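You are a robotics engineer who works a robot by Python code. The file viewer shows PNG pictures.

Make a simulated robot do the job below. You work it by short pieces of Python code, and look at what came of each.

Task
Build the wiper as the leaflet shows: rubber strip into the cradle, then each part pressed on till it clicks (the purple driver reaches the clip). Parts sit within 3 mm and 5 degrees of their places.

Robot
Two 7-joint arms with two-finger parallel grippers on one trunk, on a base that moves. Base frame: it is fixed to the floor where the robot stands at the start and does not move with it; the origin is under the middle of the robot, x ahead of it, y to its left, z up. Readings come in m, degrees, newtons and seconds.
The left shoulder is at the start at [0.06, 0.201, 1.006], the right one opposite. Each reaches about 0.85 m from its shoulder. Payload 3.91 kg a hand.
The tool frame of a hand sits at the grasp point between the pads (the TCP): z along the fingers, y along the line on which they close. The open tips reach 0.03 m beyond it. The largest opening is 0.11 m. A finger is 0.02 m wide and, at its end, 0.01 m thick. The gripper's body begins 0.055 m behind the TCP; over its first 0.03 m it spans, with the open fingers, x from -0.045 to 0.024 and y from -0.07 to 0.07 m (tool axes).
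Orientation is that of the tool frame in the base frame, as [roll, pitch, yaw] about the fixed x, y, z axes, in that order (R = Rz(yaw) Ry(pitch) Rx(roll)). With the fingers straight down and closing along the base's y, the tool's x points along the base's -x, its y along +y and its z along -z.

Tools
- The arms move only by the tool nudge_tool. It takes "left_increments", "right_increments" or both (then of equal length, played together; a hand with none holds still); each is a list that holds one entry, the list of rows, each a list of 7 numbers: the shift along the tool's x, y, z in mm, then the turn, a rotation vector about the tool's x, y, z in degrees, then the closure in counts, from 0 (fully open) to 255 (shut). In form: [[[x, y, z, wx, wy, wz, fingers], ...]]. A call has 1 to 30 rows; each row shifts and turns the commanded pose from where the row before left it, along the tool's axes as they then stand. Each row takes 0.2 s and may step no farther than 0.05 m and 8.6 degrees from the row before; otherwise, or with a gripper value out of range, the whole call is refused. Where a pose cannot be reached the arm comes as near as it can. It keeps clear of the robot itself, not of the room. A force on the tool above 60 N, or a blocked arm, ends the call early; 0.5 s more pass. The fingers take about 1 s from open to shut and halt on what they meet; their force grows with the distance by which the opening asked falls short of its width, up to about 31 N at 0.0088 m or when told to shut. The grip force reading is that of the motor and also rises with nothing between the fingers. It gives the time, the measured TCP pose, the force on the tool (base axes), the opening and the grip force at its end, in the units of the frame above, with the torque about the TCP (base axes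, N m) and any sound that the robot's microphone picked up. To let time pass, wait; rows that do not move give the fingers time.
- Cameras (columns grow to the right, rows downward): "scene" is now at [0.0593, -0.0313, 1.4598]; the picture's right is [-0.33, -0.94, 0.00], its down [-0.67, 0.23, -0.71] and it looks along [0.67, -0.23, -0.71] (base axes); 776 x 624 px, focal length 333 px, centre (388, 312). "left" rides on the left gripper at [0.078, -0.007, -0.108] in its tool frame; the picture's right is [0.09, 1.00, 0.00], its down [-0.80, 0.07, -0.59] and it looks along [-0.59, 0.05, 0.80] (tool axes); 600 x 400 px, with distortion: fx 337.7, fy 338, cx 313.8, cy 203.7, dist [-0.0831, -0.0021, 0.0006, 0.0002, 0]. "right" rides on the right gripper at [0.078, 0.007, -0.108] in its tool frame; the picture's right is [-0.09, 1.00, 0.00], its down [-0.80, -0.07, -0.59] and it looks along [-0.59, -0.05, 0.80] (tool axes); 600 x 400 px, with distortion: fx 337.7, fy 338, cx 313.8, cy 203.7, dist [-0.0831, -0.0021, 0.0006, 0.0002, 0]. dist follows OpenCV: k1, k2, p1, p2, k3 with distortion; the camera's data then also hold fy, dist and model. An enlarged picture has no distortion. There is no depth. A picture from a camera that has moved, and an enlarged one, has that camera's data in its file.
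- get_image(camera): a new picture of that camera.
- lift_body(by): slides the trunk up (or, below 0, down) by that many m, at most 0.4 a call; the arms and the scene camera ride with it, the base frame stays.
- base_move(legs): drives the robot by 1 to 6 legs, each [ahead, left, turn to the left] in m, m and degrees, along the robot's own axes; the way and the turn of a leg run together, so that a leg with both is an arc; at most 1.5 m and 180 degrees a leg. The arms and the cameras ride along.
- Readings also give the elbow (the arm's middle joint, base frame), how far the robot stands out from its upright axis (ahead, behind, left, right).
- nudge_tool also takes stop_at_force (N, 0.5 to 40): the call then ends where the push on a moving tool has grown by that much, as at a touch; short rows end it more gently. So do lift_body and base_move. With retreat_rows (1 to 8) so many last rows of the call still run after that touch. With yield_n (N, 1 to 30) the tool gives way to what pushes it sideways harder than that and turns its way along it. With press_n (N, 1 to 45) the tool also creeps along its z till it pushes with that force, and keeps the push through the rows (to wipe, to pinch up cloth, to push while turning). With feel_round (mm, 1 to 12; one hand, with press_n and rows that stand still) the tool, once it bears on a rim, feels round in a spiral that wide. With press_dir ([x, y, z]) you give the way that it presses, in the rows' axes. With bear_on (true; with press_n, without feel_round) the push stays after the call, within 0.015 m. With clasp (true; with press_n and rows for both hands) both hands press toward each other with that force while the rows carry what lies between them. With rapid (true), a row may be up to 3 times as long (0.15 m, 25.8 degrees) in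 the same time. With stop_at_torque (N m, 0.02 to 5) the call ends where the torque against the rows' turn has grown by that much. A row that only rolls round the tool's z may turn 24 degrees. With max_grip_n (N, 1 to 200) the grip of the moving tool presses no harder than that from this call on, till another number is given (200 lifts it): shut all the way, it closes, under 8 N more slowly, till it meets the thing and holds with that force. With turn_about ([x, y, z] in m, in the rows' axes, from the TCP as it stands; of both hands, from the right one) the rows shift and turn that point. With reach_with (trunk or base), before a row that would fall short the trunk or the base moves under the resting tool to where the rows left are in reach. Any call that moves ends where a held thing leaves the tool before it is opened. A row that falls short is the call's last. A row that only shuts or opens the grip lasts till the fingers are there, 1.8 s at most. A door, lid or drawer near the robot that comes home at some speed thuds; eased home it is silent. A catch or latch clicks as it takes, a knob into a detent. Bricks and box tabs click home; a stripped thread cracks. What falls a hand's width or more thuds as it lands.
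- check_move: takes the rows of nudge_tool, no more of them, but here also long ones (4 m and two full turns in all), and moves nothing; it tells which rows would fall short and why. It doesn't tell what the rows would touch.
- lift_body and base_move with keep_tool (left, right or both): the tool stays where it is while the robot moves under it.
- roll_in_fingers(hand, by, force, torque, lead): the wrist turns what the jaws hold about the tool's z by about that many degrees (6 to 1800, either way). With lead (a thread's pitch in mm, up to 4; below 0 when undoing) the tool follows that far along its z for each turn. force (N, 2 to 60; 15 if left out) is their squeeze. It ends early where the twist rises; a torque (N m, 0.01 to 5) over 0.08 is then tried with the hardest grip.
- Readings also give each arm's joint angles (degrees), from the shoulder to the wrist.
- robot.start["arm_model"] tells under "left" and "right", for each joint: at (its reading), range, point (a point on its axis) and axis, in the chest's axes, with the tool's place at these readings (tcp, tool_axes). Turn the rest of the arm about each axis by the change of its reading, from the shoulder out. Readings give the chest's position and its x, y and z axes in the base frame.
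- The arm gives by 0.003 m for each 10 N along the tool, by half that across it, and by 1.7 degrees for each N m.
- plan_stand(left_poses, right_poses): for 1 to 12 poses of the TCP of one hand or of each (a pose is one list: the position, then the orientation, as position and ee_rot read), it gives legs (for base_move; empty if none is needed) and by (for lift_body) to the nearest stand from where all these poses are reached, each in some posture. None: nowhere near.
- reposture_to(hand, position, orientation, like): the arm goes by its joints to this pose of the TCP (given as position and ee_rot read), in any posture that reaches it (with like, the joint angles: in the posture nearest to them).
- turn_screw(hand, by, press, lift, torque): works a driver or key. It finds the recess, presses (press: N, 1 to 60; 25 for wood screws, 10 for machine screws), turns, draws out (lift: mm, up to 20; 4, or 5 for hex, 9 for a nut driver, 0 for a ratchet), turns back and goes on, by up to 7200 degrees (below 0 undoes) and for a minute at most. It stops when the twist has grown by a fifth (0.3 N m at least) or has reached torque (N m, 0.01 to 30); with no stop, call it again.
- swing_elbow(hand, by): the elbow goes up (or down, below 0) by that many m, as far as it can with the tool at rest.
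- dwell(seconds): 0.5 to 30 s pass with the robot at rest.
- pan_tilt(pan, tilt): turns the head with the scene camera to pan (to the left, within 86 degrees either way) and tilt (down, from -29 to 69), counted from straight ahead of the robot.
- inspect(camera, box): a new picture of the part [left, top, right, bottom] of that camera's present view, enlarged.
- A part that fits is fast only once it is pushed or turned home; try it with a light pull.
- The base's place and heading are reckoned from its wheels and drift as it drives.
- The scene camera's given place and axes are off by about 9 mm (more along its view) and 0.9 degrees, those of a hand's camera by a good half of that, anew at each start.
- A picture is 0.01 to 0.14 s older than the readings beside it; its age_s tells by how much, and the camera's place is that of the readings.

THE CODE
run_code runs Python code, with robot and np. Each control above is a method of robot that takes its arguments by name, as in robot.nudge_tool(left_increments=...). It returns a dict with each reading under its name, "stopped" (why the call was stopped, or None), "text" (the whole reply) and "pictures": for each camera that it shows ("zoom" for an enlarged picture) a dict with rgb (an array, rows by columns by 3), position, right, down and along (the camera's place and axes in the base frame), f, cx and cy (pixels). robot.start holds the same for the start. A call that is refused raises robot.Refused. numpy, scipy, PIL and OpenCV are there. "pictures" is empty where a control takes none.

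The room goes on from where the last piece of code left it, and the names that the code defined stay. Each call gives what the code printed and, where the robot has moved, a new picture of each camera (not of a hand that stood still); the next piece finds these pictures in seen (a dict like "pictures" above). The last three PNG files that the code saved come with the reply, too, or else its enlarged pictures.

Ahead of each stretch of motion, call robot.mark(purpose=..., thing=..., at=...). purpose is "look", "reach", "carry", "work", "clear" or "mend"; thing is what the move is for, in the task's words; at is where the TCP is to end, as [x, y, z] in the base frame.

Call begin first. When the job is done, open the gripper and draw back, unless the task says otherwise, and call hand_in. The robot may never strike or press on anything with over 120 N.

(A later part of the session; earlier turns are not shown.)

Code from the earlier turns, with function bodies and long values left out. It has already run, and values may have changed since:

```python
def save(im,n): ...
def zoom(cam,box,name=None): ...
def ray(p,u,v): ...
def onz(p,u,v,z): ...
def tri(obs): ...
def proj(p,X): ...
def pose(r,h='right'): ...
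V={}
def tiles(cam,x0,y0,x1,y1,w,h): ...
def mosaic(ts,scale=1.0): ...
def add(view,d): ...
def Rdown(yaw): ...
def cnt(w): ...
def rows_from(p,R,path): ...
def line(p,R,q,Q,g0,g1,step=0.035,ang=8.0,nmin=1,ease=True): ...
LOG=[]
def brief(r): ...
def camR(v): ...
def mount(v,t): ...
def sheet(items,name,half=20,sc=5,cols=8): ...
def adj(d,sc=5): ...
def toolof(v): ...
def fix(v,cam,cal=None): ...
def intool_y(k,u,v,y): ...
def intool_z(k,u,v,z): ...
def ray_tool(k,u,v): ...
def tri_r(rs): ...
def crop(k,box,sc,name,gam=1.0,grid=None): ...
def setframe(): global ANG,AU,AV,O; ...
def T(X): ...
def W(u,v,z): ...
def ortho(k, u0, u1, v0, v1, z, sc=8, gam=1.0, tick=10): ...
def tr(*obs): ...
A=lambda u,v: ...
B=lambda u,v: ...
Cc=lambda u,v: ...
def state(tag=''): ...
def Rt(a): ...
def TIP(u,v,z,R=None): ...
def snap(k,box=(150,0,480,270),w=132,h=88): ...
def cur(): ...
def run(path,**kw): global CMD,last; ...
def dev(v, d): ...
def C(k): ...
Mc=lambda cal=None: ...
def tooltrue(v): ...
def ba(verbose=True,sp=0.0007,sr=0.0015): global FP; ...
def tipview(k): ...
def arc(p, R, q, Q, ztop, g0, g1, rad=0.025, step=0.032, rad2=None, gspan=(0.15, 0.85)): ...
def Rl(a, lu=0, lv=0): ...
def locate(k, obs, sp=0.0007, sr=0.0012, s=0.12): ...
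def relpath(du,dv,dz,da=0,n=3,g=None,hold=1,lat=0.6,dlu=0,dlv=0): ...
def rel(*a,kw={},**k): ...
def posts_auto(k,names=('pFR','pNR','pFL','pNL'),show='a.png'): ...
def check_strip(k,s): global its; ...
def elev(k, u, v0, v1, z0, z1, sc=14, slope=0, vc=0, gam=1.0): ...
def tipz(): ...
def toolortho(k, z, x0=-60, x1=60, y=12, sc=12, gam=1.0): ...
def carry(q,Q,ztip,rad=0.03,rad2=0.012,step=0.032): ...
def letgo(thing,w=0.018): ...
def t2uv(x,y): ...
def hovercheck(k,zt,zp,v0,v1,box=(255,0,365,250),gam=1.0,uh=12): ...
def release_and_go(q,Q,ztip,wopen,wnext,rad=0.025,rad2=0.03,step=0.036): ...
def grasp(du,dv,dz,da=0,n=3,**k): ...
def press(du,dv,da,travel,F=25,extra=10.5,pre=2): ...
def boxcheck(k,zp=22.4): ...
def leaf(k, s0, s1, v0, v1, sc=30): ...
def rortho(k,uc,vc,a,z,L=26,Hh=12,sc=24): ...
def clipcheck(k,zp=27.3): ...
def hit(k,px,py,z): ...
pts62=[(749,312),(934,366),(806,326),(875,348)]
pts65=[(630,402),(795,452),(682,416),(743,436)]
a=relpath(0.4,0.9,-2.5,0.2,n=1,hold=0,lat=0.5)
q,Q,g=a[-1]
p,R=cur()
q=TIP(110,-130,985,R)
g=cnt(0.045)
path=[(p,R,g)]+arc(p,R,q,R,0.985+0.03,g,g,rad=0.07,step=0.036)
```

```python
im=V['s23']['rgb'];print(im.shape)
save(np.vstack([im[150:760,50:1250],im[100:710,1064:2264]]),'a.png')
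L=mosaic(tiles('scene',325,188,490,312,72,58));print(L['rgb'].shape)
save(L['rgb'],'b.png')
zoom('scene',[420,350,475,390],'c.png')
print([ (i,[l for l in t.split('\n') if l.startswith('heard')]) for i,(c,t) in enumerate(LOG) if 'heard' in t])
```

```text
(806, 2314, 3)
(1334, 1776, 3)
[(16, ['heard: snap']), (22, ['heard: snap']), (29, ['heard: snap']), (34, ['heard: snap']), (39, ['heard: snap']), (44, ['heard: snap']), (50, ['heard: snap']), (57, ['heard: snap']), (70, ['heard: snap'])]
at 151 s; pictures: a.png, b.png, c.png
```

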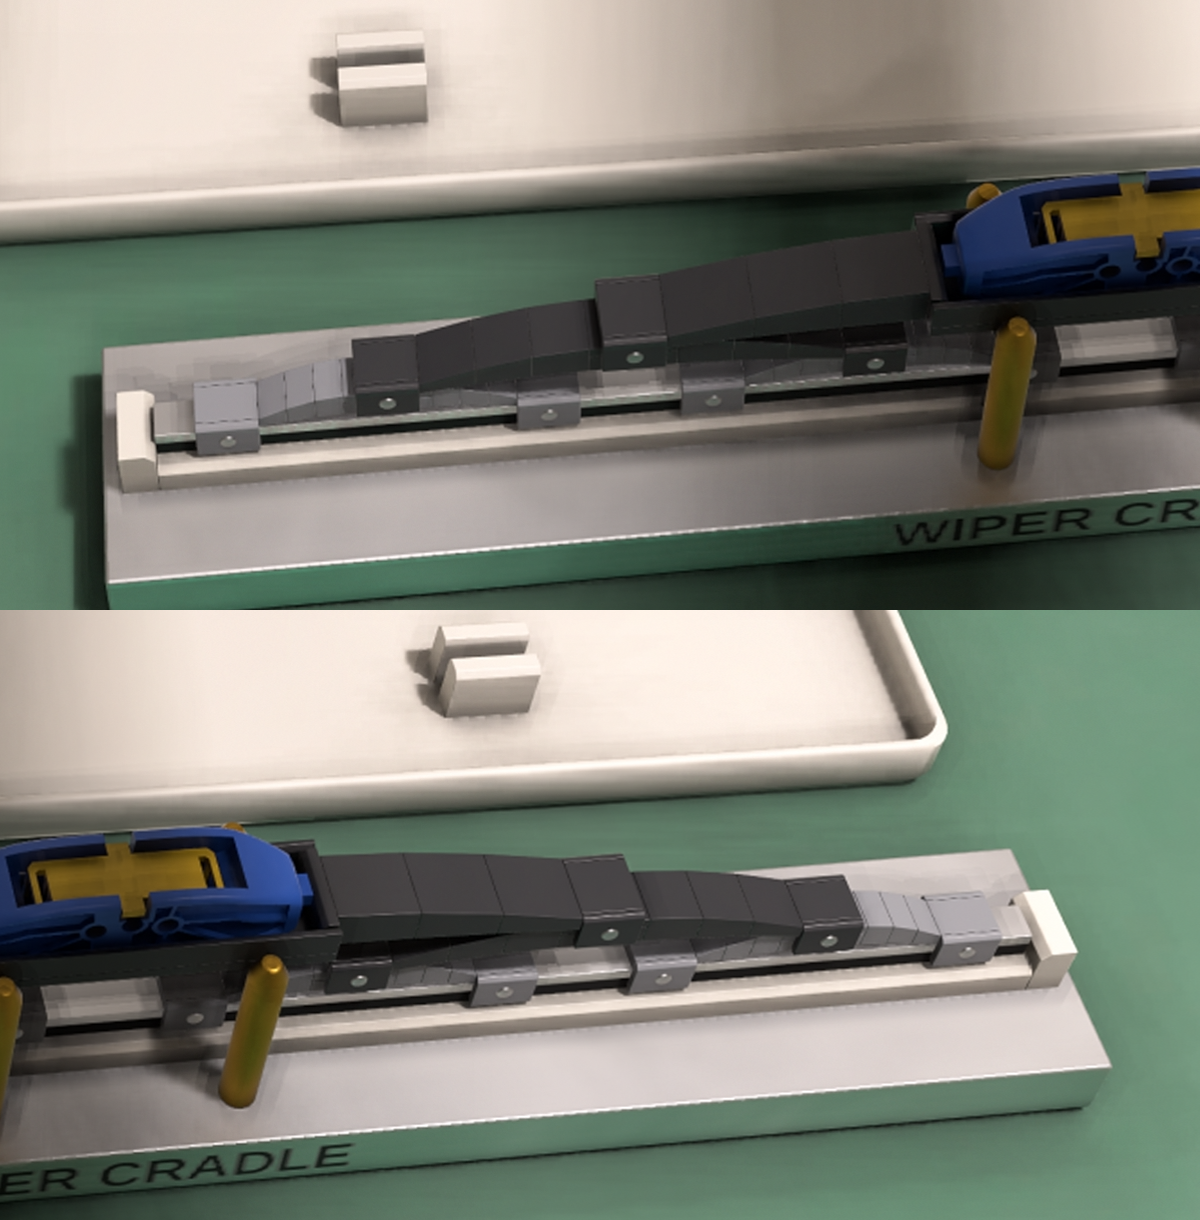

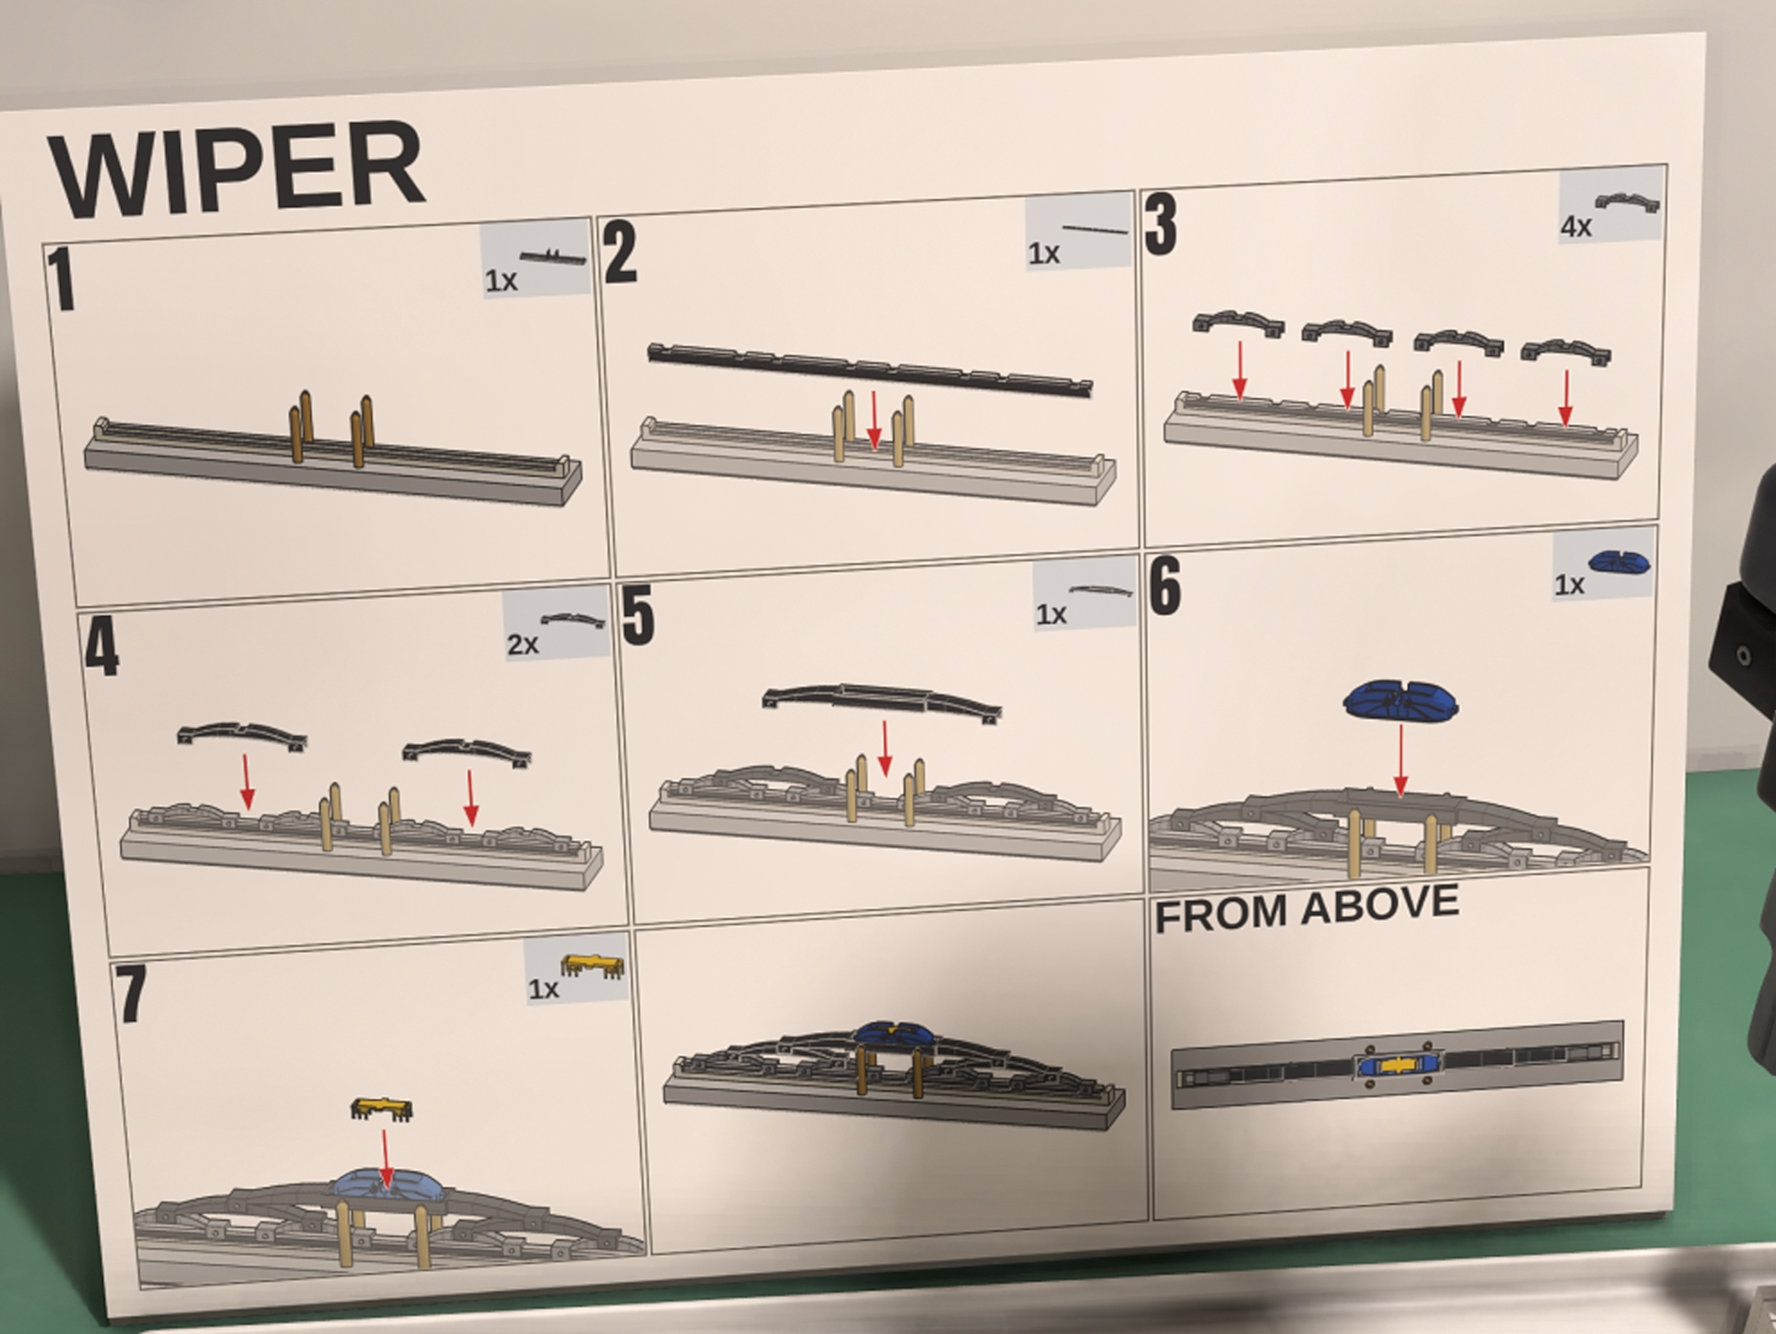

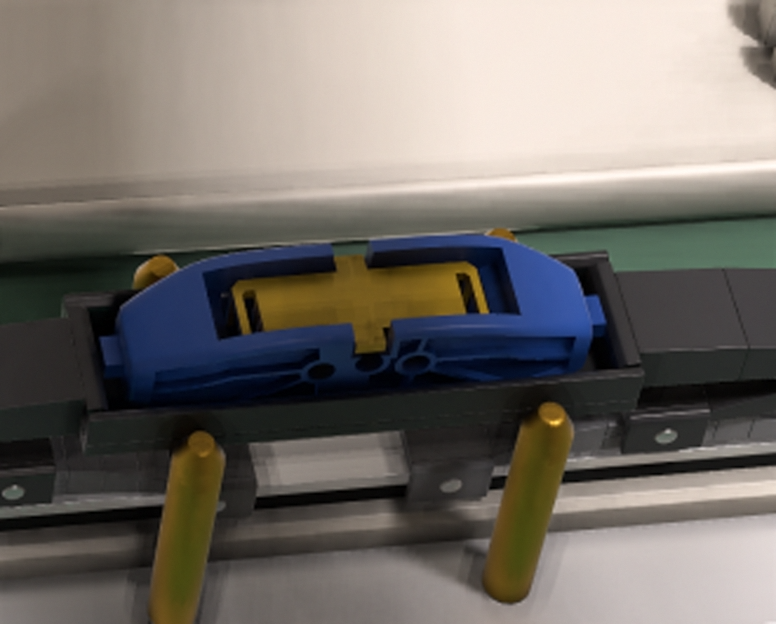

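Request:
hand_in()

```text
Handed in.
```

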